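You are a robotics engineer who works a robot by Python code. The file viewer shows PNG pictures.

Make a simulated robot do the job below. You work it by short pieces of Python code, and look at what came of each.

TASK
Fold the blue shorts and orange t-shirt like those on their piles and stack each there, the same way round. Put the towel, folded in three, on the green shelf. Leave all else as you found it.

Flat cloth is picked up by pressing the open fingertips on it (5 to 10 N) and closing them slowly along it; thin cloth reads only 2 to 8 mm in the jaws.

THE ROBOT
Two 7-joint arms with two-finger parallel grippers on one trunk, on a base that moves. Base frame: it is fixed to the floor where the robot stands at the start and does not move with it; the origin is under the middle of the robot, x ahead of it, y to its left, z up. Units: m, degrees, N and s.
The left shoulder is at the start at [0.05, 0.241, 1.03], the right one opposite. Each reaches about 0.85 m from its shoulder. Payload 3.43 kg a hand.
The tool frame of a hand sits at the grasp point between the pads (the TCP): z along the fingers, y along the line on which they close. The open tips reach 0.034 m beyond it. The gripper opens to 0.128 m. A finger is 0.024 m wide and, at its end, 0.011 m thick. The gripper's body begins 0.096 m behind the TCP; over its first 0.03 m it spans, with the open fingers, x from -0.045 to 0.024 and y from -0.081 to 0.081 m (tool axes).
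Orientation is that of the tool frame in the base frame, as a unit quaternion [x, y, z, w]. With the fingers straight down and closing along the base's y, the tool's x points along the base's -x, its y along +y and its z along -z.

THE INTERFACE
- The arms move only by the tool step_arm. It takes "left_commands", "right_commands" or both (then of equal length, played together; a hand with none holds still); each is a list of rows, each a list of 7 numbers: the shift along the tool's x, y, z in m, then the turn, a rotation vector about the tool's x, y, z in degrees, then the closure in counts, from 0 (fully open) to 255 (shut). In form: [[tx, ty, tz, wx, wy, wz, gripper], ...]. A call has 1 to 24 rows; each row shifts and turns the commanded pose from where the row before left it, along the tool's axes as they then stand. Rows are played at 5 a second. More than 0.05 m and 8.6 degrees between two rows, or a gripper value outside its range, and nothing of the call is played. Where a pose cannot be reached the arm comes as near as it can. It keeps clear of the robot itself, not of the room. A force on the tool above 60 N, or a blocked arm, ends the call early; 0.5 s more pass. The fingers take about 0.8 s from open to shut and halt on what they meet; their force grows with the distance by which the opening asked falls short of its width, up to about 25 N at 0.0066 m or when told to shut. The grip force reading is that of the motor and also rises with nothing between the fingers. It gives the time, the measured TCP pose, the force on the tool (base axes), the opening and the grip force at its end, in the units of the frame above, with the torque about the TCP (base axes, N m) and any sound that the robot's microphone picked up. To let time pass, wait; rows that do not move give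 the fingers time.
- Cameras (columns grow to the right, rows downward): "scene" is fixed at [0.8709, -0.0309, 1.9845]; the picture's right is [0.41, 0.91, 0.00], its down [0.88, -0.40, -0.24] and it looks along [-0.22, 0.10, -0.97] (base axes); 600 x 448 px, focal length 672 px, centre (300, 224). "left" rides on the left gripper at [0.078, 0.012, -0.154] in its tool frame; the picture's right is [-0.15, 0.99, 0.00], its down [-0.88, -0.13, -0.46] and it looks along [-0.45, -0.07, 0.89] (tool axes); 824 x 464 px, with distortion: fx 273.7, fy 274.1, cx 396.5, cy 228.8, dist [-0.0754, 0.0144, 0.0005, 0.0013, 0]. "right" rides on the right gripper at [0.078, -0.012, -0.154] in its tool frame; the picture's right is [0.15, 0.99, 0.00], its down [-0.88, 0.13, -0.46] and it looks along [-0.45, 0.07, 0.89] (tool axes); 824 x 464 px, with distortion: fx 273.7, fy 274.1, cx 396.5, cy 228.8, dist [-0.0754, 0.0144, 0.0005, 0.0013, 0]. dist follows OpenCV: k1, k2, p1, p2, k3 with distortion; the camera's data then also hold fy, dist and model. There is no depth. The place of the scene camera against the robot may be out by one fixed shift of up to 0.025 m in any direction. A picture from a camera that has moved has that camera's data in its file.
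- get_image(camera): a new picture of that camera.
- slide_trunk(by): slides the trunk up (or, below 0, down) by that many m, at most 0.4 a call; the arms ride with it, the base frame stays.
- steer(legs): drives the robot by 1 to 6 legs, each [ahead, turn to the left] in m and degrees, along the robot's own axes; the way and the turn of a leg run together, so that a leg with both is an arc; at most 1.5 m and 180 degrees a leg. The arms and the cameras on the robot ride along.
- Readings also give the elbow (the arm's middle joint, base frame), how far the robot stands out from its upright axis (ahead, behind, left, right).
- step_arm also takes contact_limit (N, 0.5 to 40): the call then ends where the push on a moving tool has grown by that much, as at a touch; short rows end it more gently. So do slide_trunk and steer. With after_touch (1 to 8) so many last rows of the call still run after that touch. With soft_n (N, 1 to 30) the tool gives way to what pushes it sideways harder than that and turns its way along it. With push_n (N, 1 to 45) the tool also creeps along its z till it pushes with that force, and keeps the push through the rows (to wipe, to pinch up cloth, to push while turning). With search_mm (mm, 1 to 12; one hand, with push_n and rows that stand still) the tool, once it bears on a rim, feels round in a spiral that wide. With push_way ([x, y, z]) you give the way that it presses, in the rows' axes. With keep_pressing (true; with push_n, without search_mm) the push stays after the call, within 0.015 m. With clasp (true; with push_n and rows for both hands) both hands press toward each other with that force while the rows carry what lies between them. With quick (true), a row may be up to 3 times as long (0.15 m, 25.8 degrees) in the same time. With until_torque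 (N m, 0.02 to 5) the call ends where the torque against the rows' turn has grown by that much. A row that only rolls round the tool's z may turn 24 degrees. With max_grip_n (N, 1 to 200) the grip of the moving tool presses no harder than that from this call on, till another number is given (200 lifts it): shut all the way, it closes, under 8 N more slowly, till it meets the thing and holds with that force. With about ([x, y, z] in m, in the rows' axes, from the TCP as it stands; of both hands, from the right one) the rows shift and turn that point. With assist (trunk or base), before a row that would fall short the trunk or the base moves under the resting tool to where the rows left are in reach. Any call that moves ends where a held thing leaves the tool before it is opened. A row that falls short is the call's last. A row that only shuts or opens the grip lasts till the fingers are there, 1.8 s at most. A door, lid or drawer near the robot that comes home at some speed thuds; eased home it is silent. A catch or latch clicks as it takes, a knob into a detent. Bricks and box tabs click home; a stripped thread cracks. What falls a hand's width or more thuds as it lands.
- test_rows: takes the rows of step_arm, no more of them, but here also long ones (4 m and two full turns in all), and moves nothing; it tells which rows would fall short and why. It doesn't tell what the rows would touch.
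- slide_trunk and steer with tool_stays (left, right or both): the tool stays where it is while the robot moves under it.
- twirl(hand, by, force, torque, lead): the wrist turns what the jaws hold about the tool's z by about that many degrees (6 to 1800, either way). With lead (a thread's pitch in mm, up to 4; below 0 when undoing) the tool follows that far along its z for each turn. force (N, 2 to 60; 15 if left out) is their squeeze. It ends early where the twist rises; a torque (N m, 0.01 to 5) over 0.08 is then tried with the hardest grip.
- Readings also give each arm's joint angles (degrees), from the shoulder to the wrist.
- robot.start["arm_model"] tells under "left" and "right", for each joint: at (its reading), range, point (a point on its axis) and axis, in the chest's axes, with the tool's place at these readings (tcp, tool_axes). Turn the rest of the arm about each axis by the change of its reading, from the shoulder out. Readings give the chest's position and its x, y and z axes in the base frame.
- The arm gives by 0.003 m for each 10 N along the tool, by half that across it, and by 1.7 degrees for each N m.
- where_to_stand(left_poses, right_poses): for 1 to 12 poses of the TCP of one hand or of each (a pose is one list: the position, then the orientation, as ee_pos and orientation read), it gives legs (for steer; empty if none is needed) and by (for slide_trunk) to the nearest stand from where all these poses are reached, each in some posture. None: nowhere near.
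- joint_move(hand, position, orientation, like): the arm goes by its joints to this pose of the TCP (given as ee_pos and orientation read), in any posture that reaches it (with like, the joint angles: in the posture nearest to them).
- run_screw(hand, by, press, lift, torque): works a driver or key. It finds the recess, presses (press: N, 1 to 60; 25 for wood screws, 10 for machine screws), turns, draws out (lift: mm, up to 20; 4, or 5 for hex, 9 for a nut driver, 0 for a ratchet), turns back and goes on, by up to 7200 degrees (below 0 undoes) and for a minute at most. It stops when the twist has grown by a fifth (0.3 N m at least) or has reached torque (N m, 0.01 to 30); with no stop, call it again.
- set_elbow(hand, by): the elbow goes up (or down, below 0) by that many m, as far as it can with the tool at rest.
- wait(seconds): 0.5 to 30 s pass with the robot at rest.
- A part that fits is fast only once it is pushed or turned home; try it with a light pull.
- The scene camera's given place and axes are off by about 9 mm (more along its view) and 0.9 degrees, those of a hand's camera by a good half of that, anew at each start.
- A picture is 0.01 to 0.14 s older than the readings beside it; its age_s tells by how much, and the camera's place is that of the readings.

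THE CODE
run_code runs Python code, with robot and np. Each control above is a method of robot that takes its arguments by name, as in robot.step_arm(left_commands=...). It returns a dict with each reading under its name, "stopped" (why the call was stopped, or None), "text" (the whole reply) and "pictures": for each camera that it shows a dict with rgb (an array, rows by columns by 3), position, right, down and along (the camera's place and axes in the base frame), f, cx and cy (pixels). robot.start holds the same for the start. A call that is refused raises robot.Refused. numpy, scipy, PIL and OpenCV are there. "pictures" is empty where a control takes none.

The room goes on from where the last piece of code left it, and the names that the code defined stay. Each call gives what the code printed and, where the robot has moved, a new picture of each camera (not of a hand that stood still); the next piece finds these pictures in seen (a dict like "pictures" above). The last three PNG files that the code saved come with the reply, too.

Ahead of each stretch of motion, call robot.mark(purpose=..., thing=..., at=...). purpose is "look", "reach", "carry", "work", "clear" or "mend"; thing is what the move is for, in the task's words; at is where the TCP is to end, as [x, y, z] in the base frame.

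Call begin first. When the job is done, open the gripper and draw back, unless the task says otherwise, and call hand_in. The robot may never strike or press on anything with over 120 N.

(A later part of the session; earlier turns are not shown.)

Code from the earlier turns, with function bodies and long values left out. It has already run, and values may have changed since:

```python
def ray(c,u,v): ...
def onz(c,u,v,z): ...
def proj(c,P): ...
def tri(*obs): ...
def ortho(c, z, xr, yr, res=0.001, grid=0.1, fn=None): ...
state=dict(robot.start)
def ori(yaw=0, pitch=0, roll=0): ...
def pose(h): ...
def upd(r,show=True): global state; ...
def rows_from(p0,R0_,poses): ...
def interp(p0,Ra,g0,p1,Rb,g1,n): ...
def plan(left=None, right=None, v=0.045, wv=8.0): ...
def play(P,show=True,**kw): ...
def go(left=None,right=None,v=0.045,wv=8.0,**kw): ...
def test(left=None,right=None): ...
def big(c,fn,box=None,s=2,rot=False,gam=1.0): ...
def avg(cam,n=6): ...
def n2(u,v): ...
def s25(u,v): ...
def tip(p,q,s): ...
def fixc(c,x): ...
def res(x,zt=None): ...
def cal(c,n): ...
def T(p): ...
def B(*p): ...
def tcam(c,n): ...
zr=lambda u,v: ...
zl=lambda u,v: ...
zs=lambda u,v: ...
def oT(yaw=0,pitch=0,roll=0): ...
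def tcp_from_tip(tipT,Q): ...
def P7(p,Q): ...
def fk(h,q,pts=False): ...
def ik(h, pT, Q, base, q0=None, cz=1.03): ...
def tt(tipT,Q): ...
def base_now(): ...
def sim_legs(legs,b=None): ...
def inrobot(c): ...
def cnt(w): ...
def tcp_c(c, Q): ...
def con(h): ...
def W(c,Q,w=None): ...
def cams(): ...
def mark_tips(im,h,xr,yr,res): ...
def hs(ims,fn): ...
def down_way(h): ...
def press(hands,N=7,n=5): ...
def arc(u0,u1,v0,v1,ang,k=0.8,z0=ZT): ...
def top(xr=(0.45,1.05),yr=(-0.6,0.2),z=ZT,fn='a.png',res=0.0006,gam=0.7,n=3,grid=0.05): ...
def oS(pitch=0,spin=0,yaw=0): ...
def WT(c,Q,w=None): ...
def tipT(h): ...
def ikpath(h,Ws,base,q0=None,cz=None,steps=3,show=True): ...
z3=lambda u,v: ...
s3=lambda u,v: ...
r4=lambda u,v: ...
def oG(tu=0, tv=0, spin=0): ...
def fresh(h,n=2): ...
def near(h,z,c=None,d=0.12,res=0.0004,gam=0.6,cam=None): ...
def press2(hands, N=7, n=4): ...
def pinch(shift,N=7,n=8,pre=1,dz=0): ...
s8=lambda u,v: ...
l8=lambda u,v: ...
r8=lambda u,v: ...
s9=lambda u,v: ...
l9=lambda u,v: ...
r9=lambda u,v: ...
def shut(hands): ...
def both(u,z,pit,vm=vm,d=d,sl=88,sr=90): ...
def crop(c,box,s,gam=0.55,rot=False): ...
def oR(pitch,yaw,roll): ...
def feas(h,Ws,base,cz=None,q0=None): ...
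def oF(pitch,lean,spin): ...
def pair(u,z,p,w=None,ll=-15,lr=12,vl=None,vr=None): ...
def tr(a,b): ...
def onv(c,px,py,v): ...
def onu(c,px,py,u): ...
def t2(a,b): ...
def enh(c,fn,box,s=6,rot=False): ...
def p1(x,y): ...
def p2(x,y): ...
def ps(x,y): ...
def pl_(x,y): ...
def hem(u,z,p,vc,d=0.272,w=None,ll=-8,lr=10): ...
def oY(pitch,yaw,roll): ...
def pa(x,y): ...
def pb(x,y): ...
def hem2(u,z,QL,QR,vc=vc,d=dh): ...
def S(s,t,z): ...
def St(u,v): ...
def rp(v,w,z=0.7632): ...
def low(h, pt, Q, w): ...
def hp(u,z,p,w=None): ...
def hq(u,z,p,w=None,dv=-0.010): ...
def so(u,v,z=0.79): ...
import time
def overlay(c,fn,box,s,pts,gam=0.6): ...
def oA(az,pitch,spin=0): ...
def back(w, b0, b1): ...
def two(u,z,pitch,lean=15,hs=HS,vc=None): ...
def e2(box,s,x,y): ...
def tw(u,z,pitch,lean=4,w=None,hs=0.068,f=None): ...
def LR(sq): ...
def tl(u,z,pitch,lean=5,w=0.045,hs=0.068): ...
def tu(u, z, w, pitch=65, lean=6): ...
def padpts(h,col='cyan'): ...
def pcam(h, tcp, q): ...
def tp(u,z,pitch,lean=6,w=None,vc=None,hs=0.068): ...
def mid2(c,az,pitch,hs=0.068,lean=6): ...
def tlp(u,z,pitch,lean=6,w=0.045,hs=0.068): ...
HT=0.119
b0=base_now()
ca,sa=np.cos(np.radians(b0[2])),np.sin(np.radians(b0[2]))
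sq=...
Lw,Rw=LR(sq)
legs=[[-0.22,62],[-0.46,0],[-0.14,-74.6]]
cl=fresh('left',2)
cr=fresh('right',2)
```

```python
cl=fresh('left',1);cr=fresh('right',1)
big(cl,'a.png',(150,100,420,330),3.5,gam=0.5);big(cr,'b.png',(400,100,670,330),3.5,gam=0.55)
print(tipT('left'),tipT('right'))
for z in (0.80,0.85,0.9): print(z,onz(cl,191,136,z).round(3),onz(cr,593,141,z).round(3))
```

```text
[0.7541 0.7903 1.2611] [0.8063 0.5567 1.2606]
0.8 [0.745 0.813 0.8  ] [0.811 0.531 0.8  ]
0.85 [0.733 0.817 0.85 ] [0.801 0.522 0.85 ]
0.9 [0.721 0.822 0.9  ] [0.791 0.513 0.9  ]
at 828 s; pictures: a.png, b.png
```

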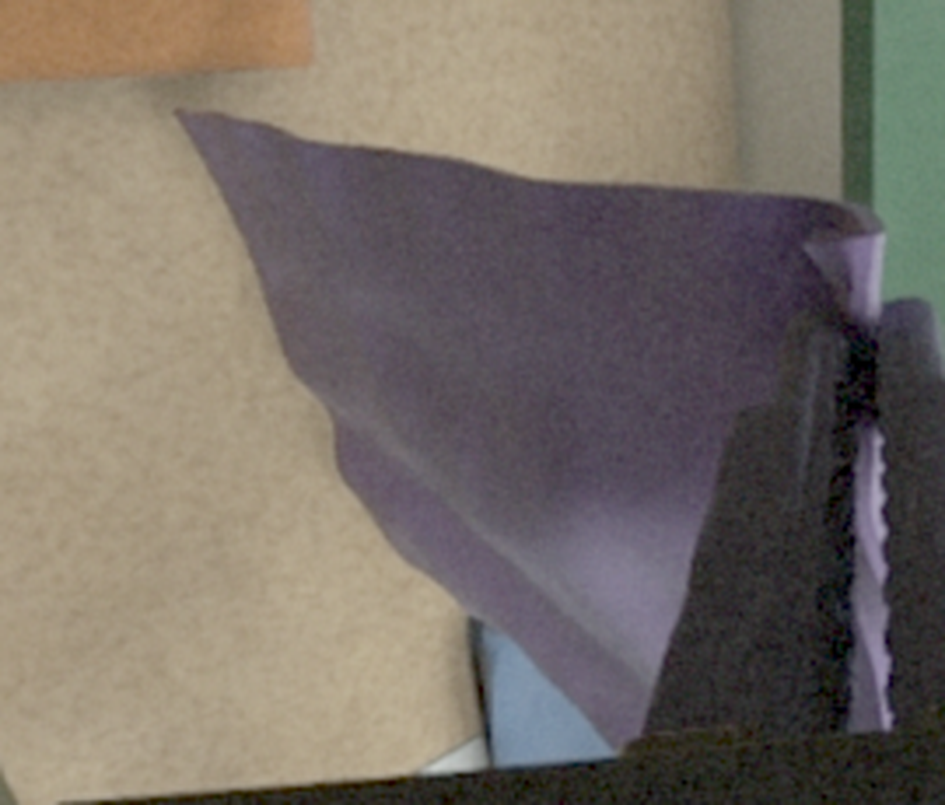

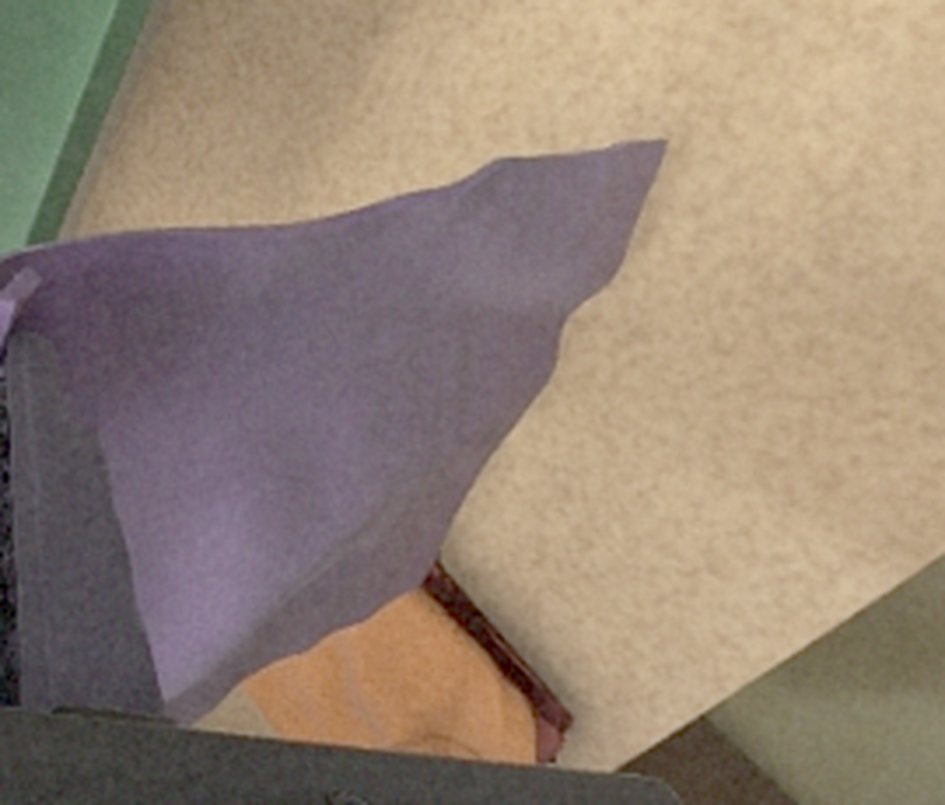

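```python
robot.mark(purpose='carry',thing='towel',at=list(map(float,B(0.86,-0.03,1.27))))
upd(robot.slide_trunk(by=0.06))
legs=[[-0.2,68],[-0.67,0]];print(sim_legs(legs))
upd(robot.steer(legs=legs));b=base_now();print(b)
# last arc: to u=0.185 with heading 0
best=min(((abs(sim_legs([[d,-b[2]]])[0]-0.185),d) for d in np.arange(0,0.3,0.005)))
legs=[[float(best[1]),float(-b[2])]];print(legs,sim_legs(legs))
upd(robot.steer(legs=legs));print(base_now(),tipT('left'),tipT('right'))
time.sleep(2)
cs=tcam(avg('scene',2),'scene');cl=fresh('left',1);cr=fresh('right',1)
big(cs,'a.png',(60,100,360,380),3.5,gam=0.7)
```

```text
t 829.7 stopped None
  left [0.626, 0.8728, 1.3414] [0.545, 0.723, 0.307, 0.294] F [-0.2, -1.5, -1.8] w 0.0058 gf 4.3
  right [0.7096, 0.6381, 1.3415] [0.756, -0.499, 0.191, -0.378] F [-2.5, -2.0, -0.5] w 0.0065 gf 3.3
[ 0.089 -0.224 80.6  ]
t 836.8 stopped None
  left [0.0156, 0.2238, 1.3429] [0.049, 0.904, 0.418, 0.073] F [1.2, -1.2, -1.7] w 0.0058 gf 3.8
  right [0.2648, 0.2137, 1.3419] [0.904, 0.009, -0.054, -0.423] F [2.8, -3.1, -0.4] w 0.0061 gf 3.3
(np.float64(0.089), np.float64(-0.235), 80.8)
[[0.135, -80.8]] [ 0.183 -0.155  0.   ]
t 841.0 stopped None
  left [0.6215, 0.0483, 1.3428] [0.62, 0.66, 0.273, 0.325] F [0.7, -0.4, -2.5] w 0.0058 gf 4.2
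  right [0.6533, -0.1992, 1.3418] [0.698, -0.575, 0.231, -0.358] F [-0.4, -3.3, -0.4] w 0.0061 gf 3.3
(np.float64(0.182), np.float64(-0.153), 0.7) [ 0.6485 -0.0329  1.321 ] [ 0.6497 -0.2729  1.3202]
at 843 s; pictures: scene, right, left, a.png
```

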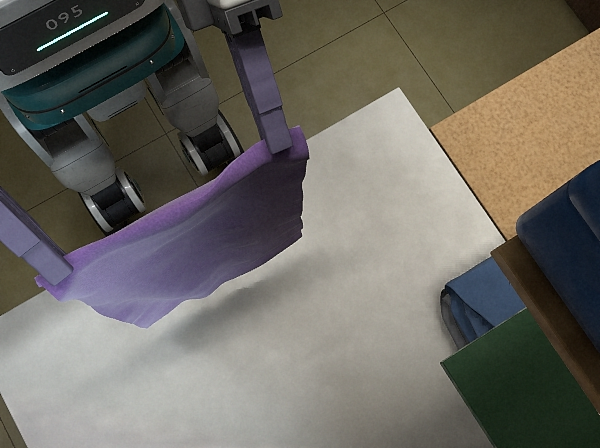

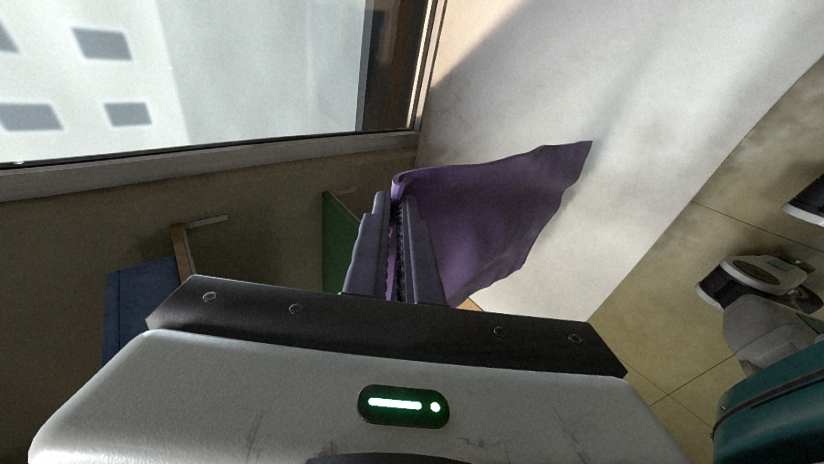

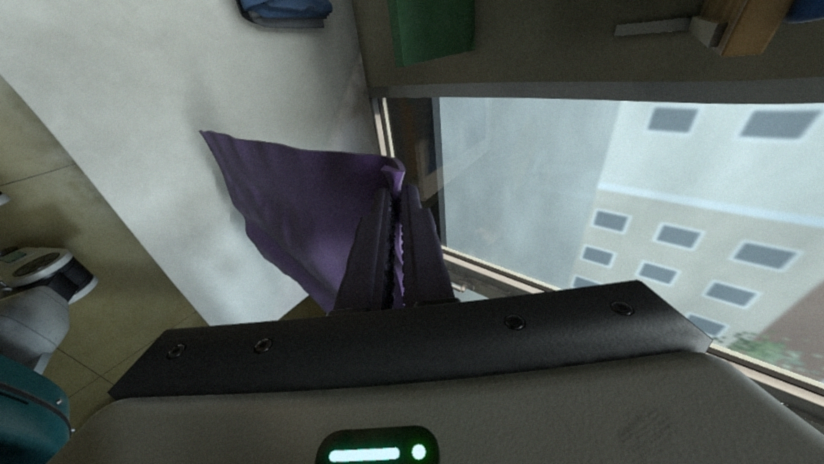

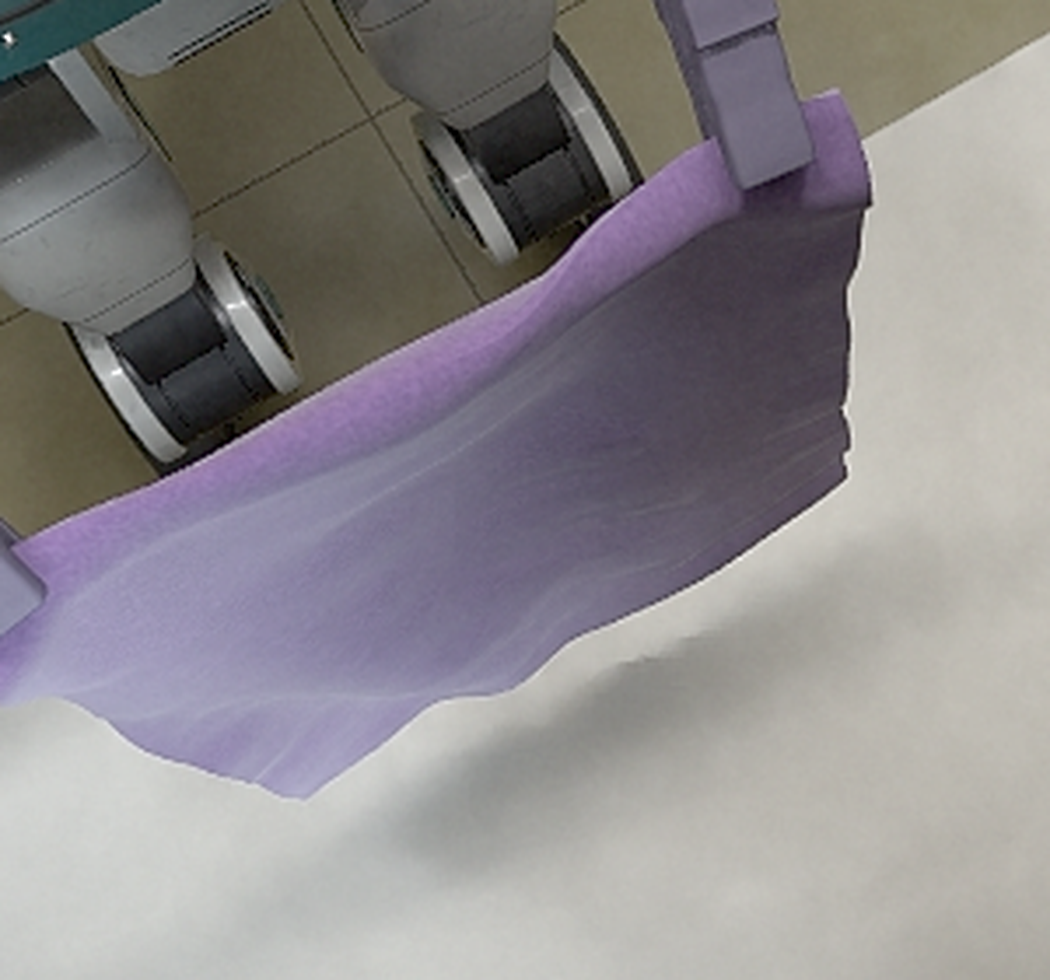

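```python
print(tri((cs,146.5,328),(cr,592.5,141)),tri((cs,302,236.5),(cl,200,131)))
VC=-0.153
def tt(u,z,pitch,lean=8,w=None,hs=HT): return tw(u,z,pitch,lean,w,hs)
b=base_now()
sq=[tt(0.86,1.29,52),tt(0.83,1.21,48),tt(0.70,1.07,32),tt(0.56,0.965,10),tt(0.485,0.925,0),tt(0.55,0.89,-10),tt(0.60,0.82,-22),tt(0.615,0.785,-28)]
Lw,Rw=LR(sq);ikpath('left',Lw,b);r=test(Lw,Rw)
```

```text
(array([ 0.6514, -0.2952,  0.8607]), [0.0023, 0.0023]) (array([ 0.6553, -0.0041,  0.8773]), [0.0009, 0.0009])
left [ 0.833 -0.029  1.311] [114.  27. -77.  77.  72. -78. -43.] 0.0 0.0 [0.49 0.21 1.31] [0.65 0.   1.45]
left [ 0.805 -0.029  1.233] [108.  33. -79.  91.  70. -78. -34.] 0.0 0.0 [0.48 0.24 1.28] [0.63 0.   1.39]
left [ 0.682 -0.029  1.099] [101.  42. -82. 116.  76. -83. -18.] 0.0 0.0 [0.47 0.28 1.24] [0.56 0.   1.3 ]
left [ 0.554 -0.029  0.998] [ 93.  45. -85. 129.  87. -85.  -7.] 0.0 0.0 [0.46 0.3  1.21] [0.51 0.   1.23]
left [ 0.485 -0.029  0.959] [ 88.  47. -88. 135.  90. -83.  -2.] 0.0 0.0 [0.45 0.3  1.19] [0.48 0.   1.19]
left [ 0.556 -0.029  0.923] [ 84.  41. -90. 111.  96. -84. -20.] 0.0 0.0 [0.47 0.28 1.16] [0.6  0.   1.15]
left [ 0.613 -0.029  0.851] [ 77.  28. -92.  80. 102. -87. -39.] 0.0 0.0 [0.5  0.22 1.13] [0.7  0.   1.07]
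left [ 0.631 -0.029  0.815] [ 73.  20. -93.  61. 105. -91. -49.] 0.0 0.0 [0.51 0.18 1.1 ] [0.74 0.   1.02]
every row is in reach
at 843 s; pictures: scene
```

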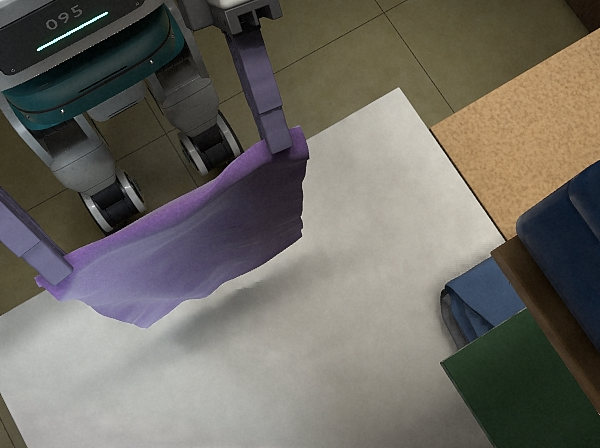

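```python
sq=[tt(0.855,1.26,52),tt(0.835,1.20,47),tt(0.68,1.07,30),tt(0.535,0.965,8),tt(0.44,0.90,-10)]
Lw,Rw=LR(sq);r=test(Lw,Rw)
if 'every row is in reach' in r['text']:
    robot.mark(purpose='work',thing='towel',at=list(map(float,Lw[-1][0])))
    go(Lw,Rw,v=[0.025,0.018,0.028,0.028,0.022],wv=6)
    cs=top((0.38,0.95),(-0.42,0.12),res=0.00055)
    cl=fresh('left',2);cr=fresh('right',2)
```

```text
every row is in reach
t 850.9 stopped None
  left [0.4456, 0.0248, 0.9332] [0.654, 0.748, -0.113, -0.008] F [-0.2, 1.5, -1.9] w 0.0058 gf 4.2
  right [0.4768, -0.2193, 0.934] [0.739, -0.664, -0.112, 0.018] F [0.3, 0.3, -0.3] w 0.0061 gf 3.3
at 851 s; pictures: scene, right, left, a.png
```

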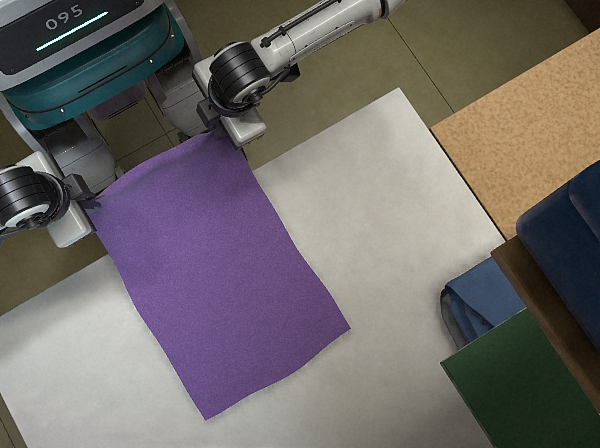

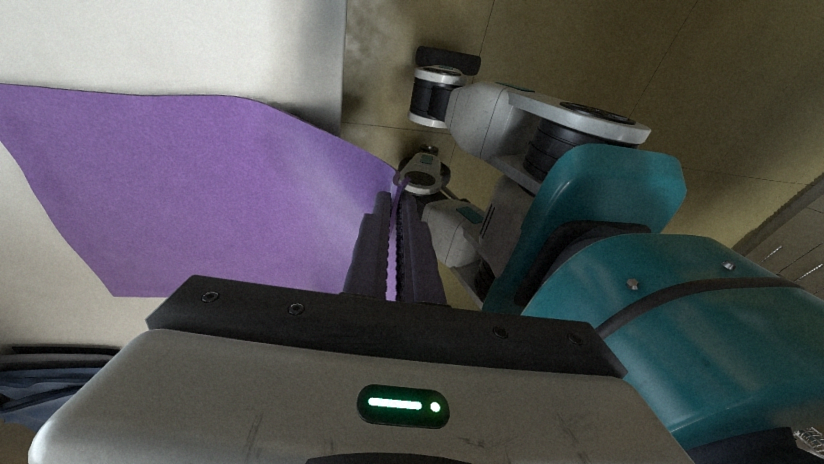

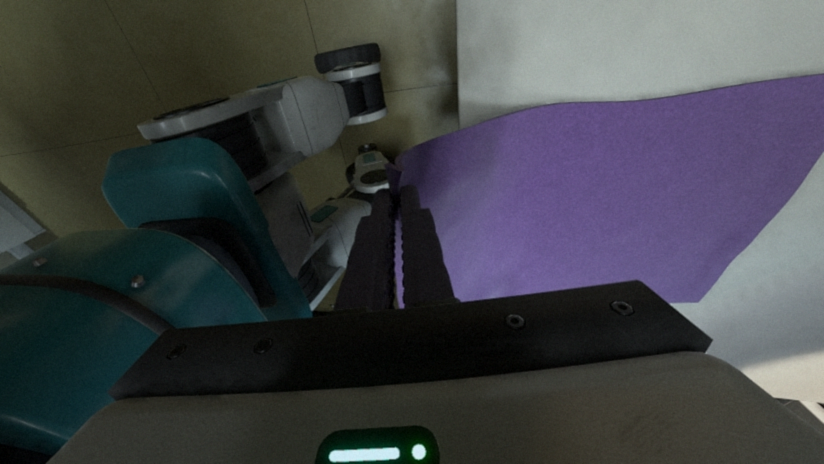

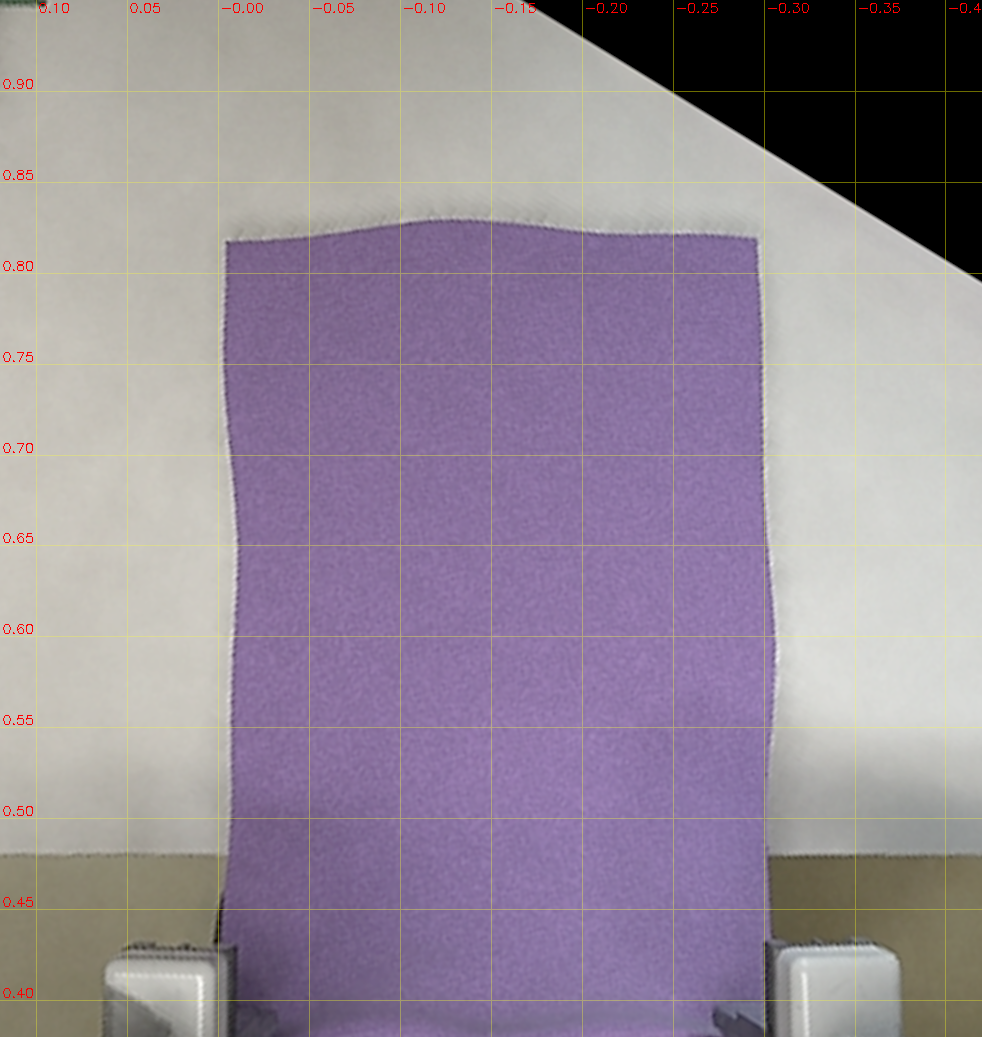

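```python
VC=-0.154
sq=[tt(0.495,0.888,-14),tt(0.55,0.862,-20),tt(0.588,0.82,-26),tt(0.605,0.786,-30,5)]
Lw,Rw=LR(sq);r=test(Lw,Rw)
if 'every row is in reach' in r['text']:
    robot.mark(purpose='work',thing='towel',at=list(map(float,Lw[-1][0])))
    go(Lw,Rw,v=0.016,wv=6)
    cs=top((0.42,0.90),(-0.42,0.12),res=0.00055)
    cl=fresh('left',2);cr=fresh('right',2)
    big(cl,'b.png',(230,60,630,330),2.5,gam=0.5)
```

```text
every row is in reach
t 855.0 stopped None
  left [0.6218, 0.0443, 0.8164] [0.631, 0.732, -0.217, -0.136] F [0.1, 3.2, -0.6] w 0.0058 gf 4.3
  right [0.6513, -0.1978, 0.8159] [0.716, -0.648, -0.199, 0.165] F [1.3, -0.2, 1.0] w 0.0061 gf 2.9
at 855 s; pictures: scene, right, left, a.png, b.png
```

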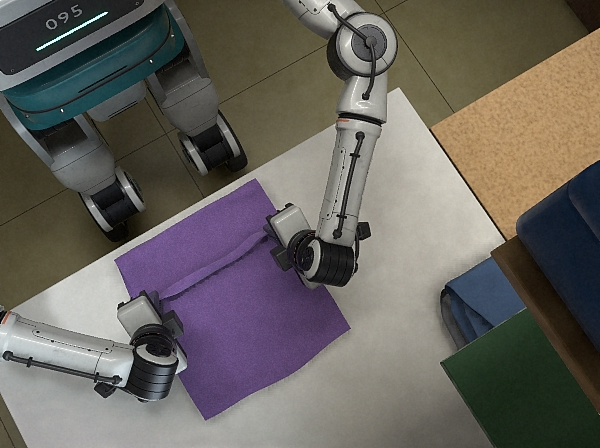

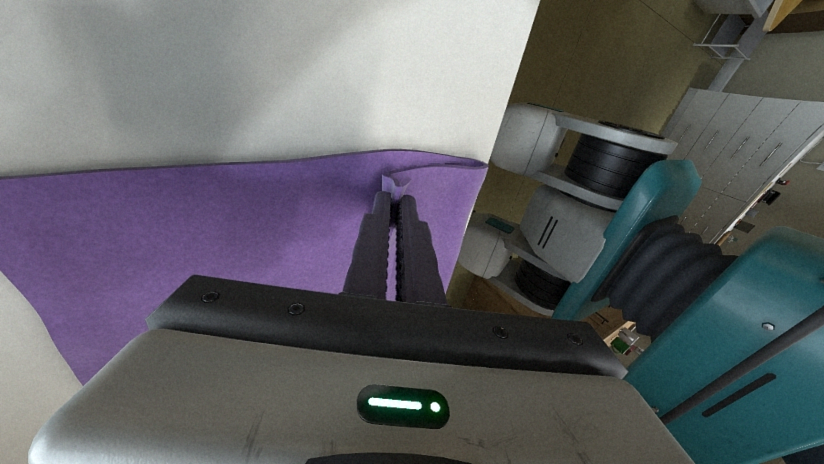

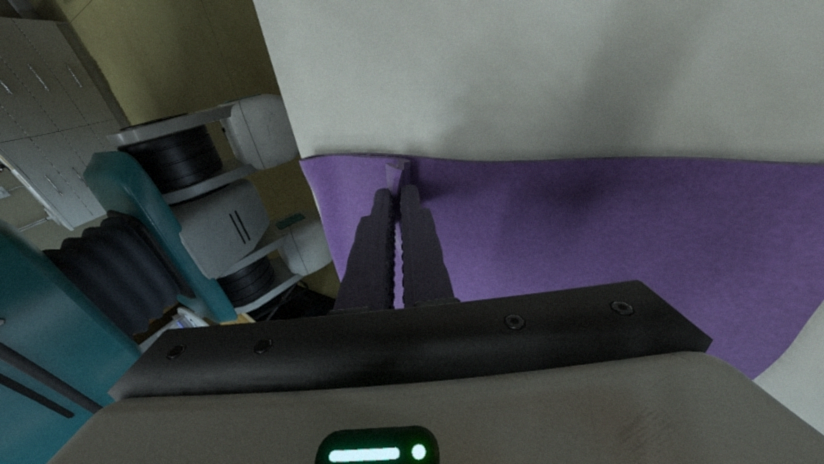

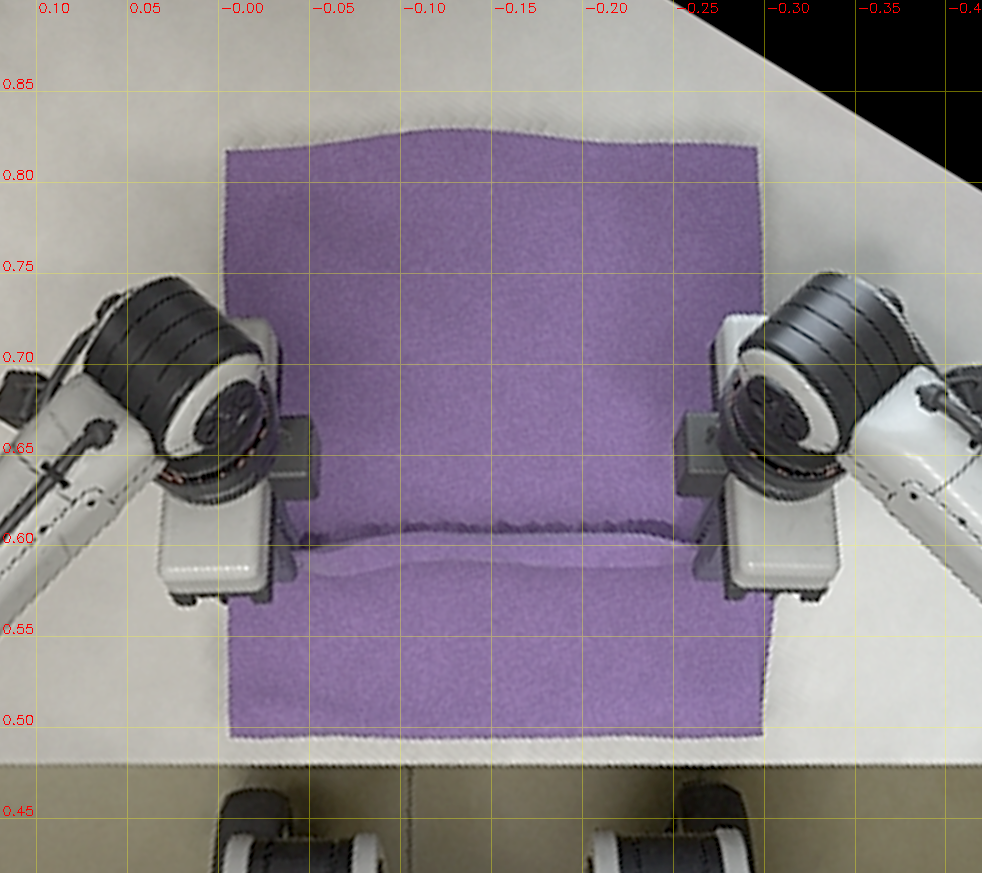

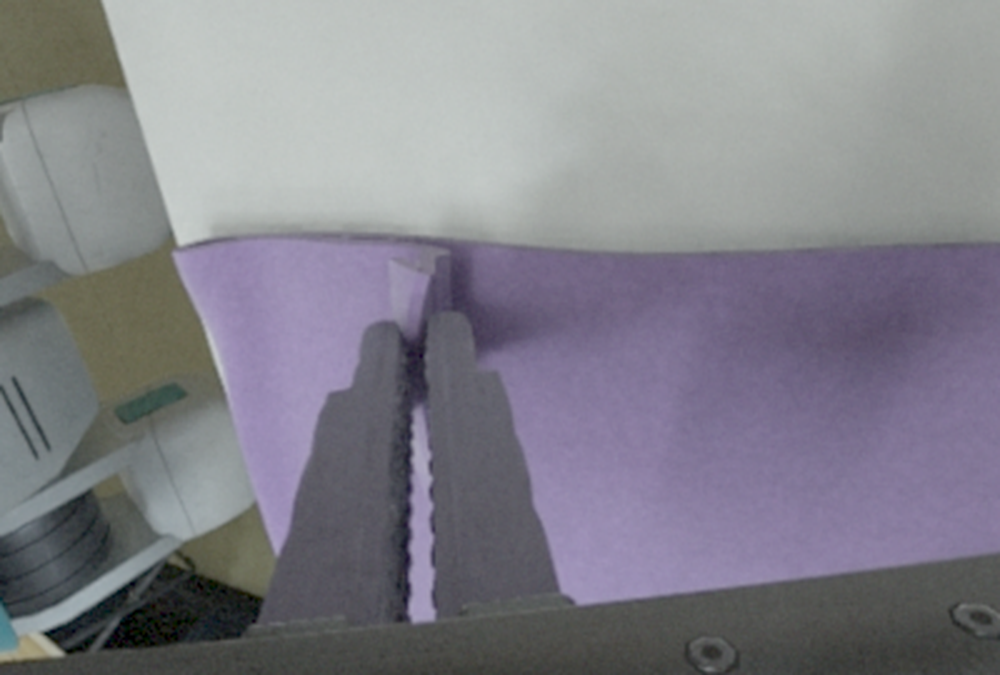

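```python
sq=[tt(0.613,0.782,-30,4,0.024),tt(0.645,0.780,-25,3,0.03),tt(0.675,0.783,-20,3,0.035),tt(0.76,0.84,-3,3,0.055,0.125)]
Lw,Rw=LR(sq);r=test(Lw,Rw)
if 'every row is in reach' in r['text']:
    robot.mark(purpose='clear',thing='towel',at=list(map(float,Lw[-1][0])))
    go(Lw,Rw,v=[0.002,0.008,0.01,0.03],wv=6)
    cs=top((0.42,0.90),(-0.42,0.12),res=0.00055)
    cl=fresh('left',2);cr=fresh('right',2)
```

```text
every row is in reach
t 859.5 stopped None
  left [0.7603, 0.0671, 0.8729] [0.661, 0.749, -0.042, 0.003] F [-0.6, 0.7, 0.1] w 0.0547 gf 0.1
  right [0.7908, -0.1851, 0.8724] [0.748, -0.662, -0.039, 0.005] F [0.2, -2.0, -0.9] w 0.0551 gf 0.1
at 860 s; pictures: scene, right, left, a.png
```

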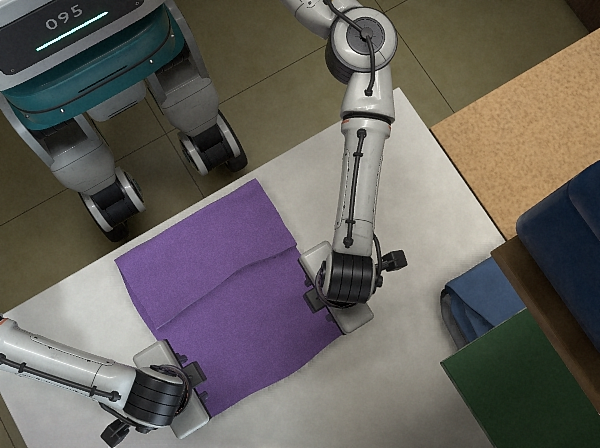

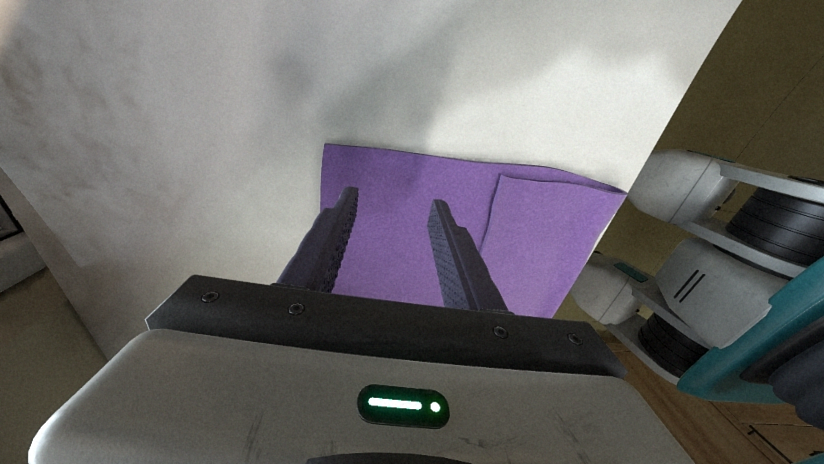

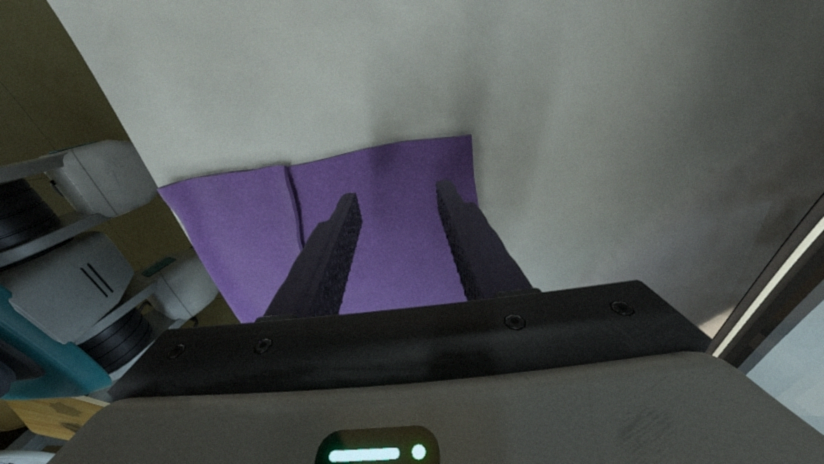

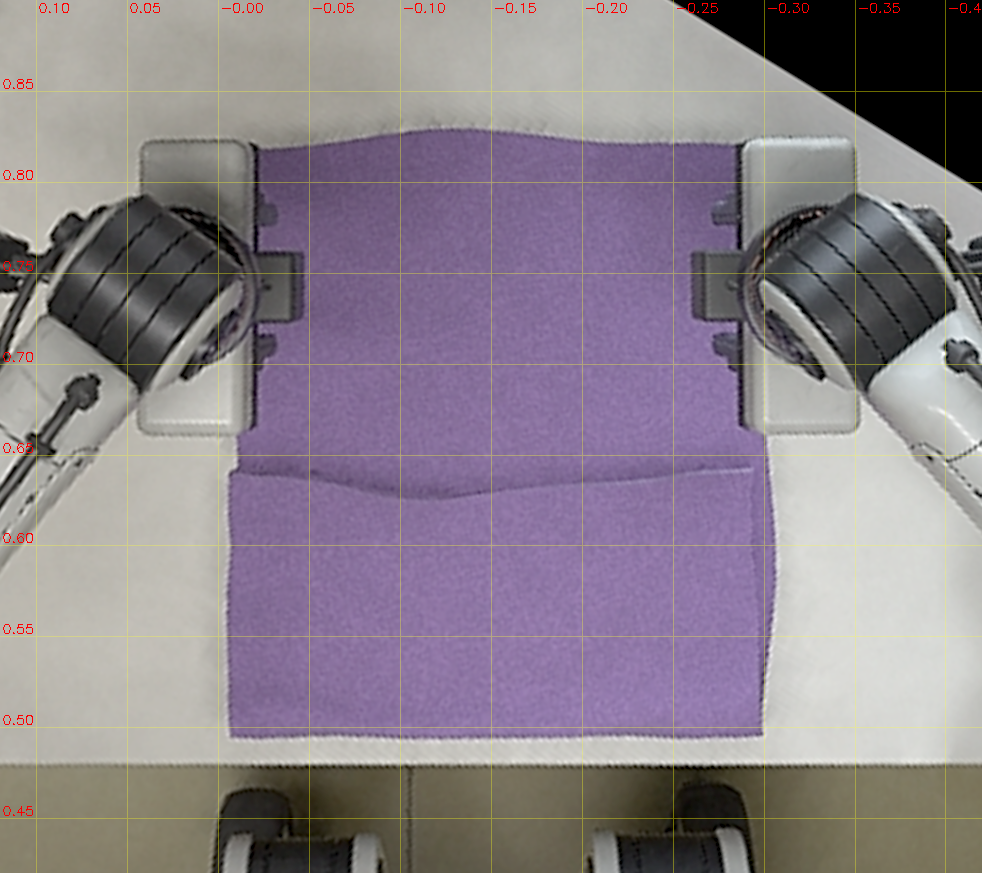

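```python
print(state['chest position'])
sq=[tt(0.805,0.805,0,2,0.055,0.124),tt(0.810,0.771,0,2,0.055,0.124)]
Lw,Rw=LR(sq);r=test(Lw,Rw)
print(onz(cl,471.5,135,0.765).round(3),onz(cr,324,143.5,0.765).round(3))
```

```text
[0.202, -0.1294, 1.1928]
every row is in reach
[ 0.825 -0.002  0.765] [ 0.822 -0.304  0.765]
at 860 s; pictures: scene
```

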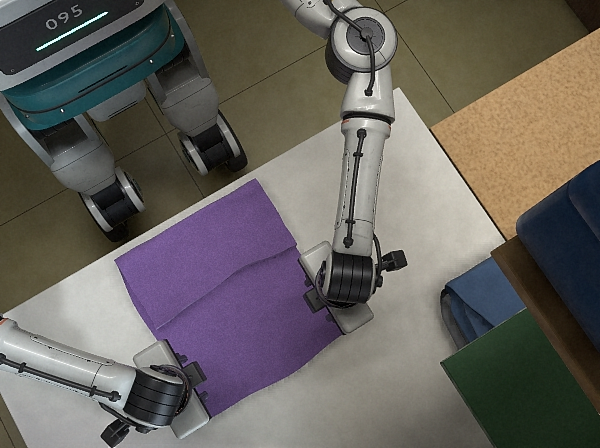

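```python
robot.mark(purpose='reach',thing='towel',at=list(map(float,Lw[-1][0])))
go(Lw,Rw,v=[0.03,0.018])
pinch({'left':-0.024,'right':0.024},N=7,n=9,pre=4)
cl=fresh('left',2);cr=fresh('right',2)
big(cl,'a.png',(200,60,600,330),2.5,gam=0.5);big(cr,'b.png',(200,60,600,330),2.5,gam=0.55)
```

```text
t 861.7 stopped None
  left [0.8076, 0.0705, 0.8049] [0.662, 0.749, -0.011, 0.009] F [-0.5, 0.7, -0.8] w 0.0547 gf 0.0
  right [0.8388, -0.1765, 0.8062] [0.749, -0.663, -0.014, -0.012] F [0.6, -1.4, -1.3] w 0.0551 gf 0.0
t 864.9 stopped None
  left [0.7851, 0.0669, 0.798] [0.664, 0.748, -0.007, 0.015] F [2.9, 0.0, 7.6] w 0.0088 gf 12.5
  right [0.8162, -0.1793, 0.7975] [0.749, -0.662, -0.012, -0.015] F [2.1, 1.1, 8.0] w 0.0136 gf 24.8
[array([ 0.7877, -0.0309,  0.764 ]), array([ 0.7883, -0.2767,  0.7635])]
at 865 s; pictures: scene, right, left, a.png, b.png
```

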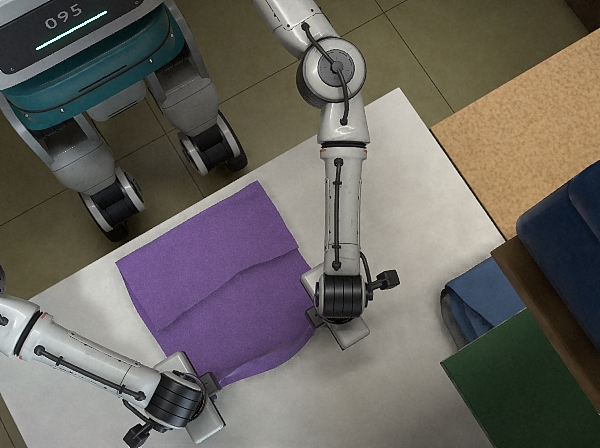

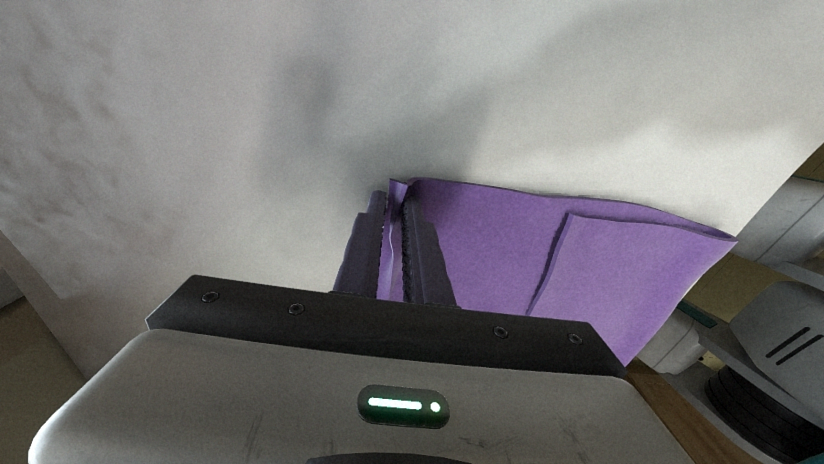

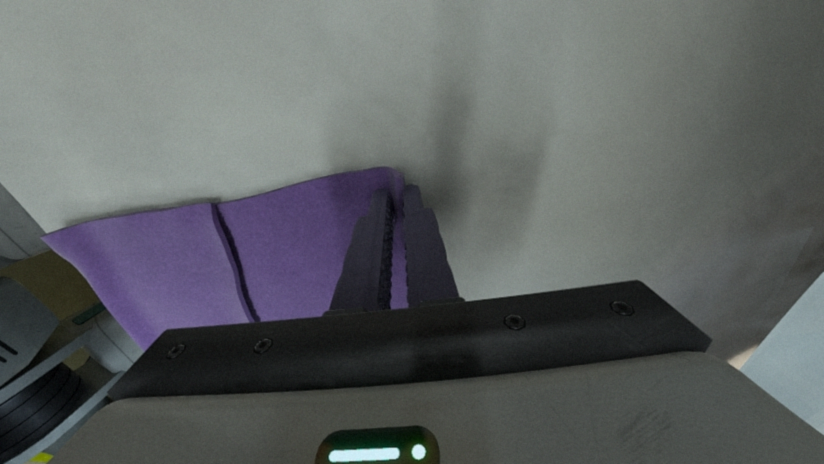

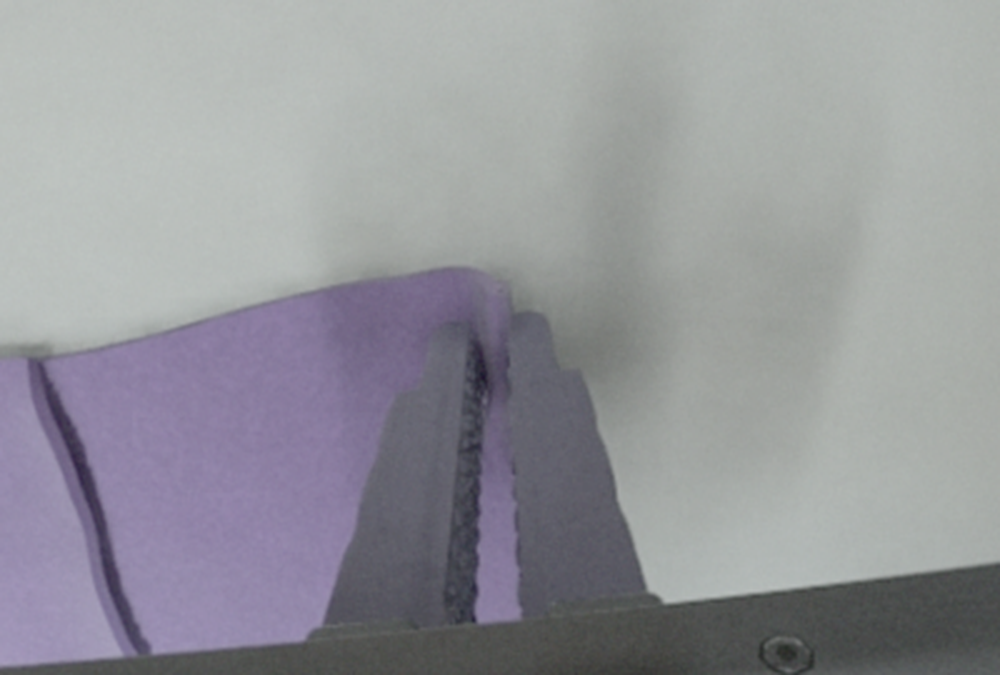

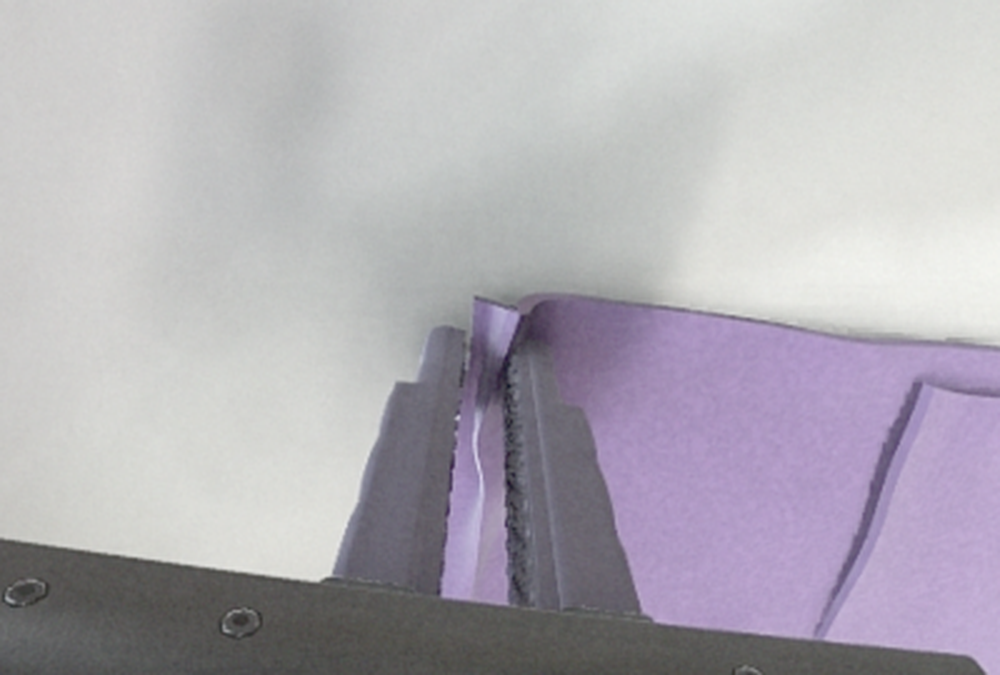

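```python
H2=0.123
sq=[tt(0.776,0.81,0,2,None,H2),tt(0.745,0.85,5,3,None,H2),tt(0.705,0.868,12,4,None,H2)]
Lw,Rw=LR(sq);r=test(Lw,Rw)
sqC=[tt(0.575,0.84,28,4,None,H2),tt(0.553,0.812,40,4,None,H2),tt(0.546,0.79,45,4,None,H2)]
Lc,Rc=LR(sqC)
if 'every row is in reach' in r['text']:
    robot.mark(purpose='work',thing='towel',at=list(map(float,Lc[-1][0])))
    go(Lw,Rw,v=0.018)
    upd(robot.steer(legs=[[-0.10,0]]));print(base_now(),tipT('left'),tipT('right'))
    r=test(Lc,Rc)
    if 'every row is in reach' in r['text']: go(Lc,Rc,v=0.016)
    cs=top((0.42,0.80),(-0.40,0.10),res=0.0005)
    cl=fresh('left',2);cr=fresh('right',2)
    big(cl,'b.png',(250,60,600,330),2.8,gam=0.5);big(cr,'c.png',(200,60,550,330),2.8,gam=0.55)
```

```text
every row is in reach
t 867.2 stopped None
  left [0.6952, 0.0577, 0.8959] [0.66, 0.744, 0.053, 0.091] F [-0.4, 0.6, -1.4] w 0.0065 gf 5.8
  right [0.726, -0.1924, 0.897] [0.746, -0.657, 0.042, -0.098] F [0.2, -2.1, -0.6] w 0.0061 gf 7.3
t 868.6 stopped None
  left [0.5942, 0.0449, 0.8967] [0.66, 0.744, 0.053, 0.091] F [-0.6, 0.3, -0.4] w 0.0065 gf 6.1
  right [0.6247, -0.2046, 0.8971] [0.747, -0.655, 0.043, -0.099] F [0.3, 1.2, -0.1] w 0.0061 gf 7.1
(np.float64(0.085), np.float64(-0.154), 0.6) [ 0.602  -0.0305  0.8635] [ 0.6018 -0.2773  0.8639]
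every row is in reach
t 871.5 stopped None
  left [0.5226, 0.0357, 0.8137] [0.622, 0.683, 0.264, 0.276] F [-0.6, -0.2, -1.1] w 0.0061 gf 5.9
  right [0.5528, -0.2144, 0.8142] [0.7, -0.604, 0.226, -0.307] F [-2.1, -1.2, 1.0] w 0.0048 gf 24.5
at 872 s; pictures: scene, right, left, a.png, b.png, c.png
```

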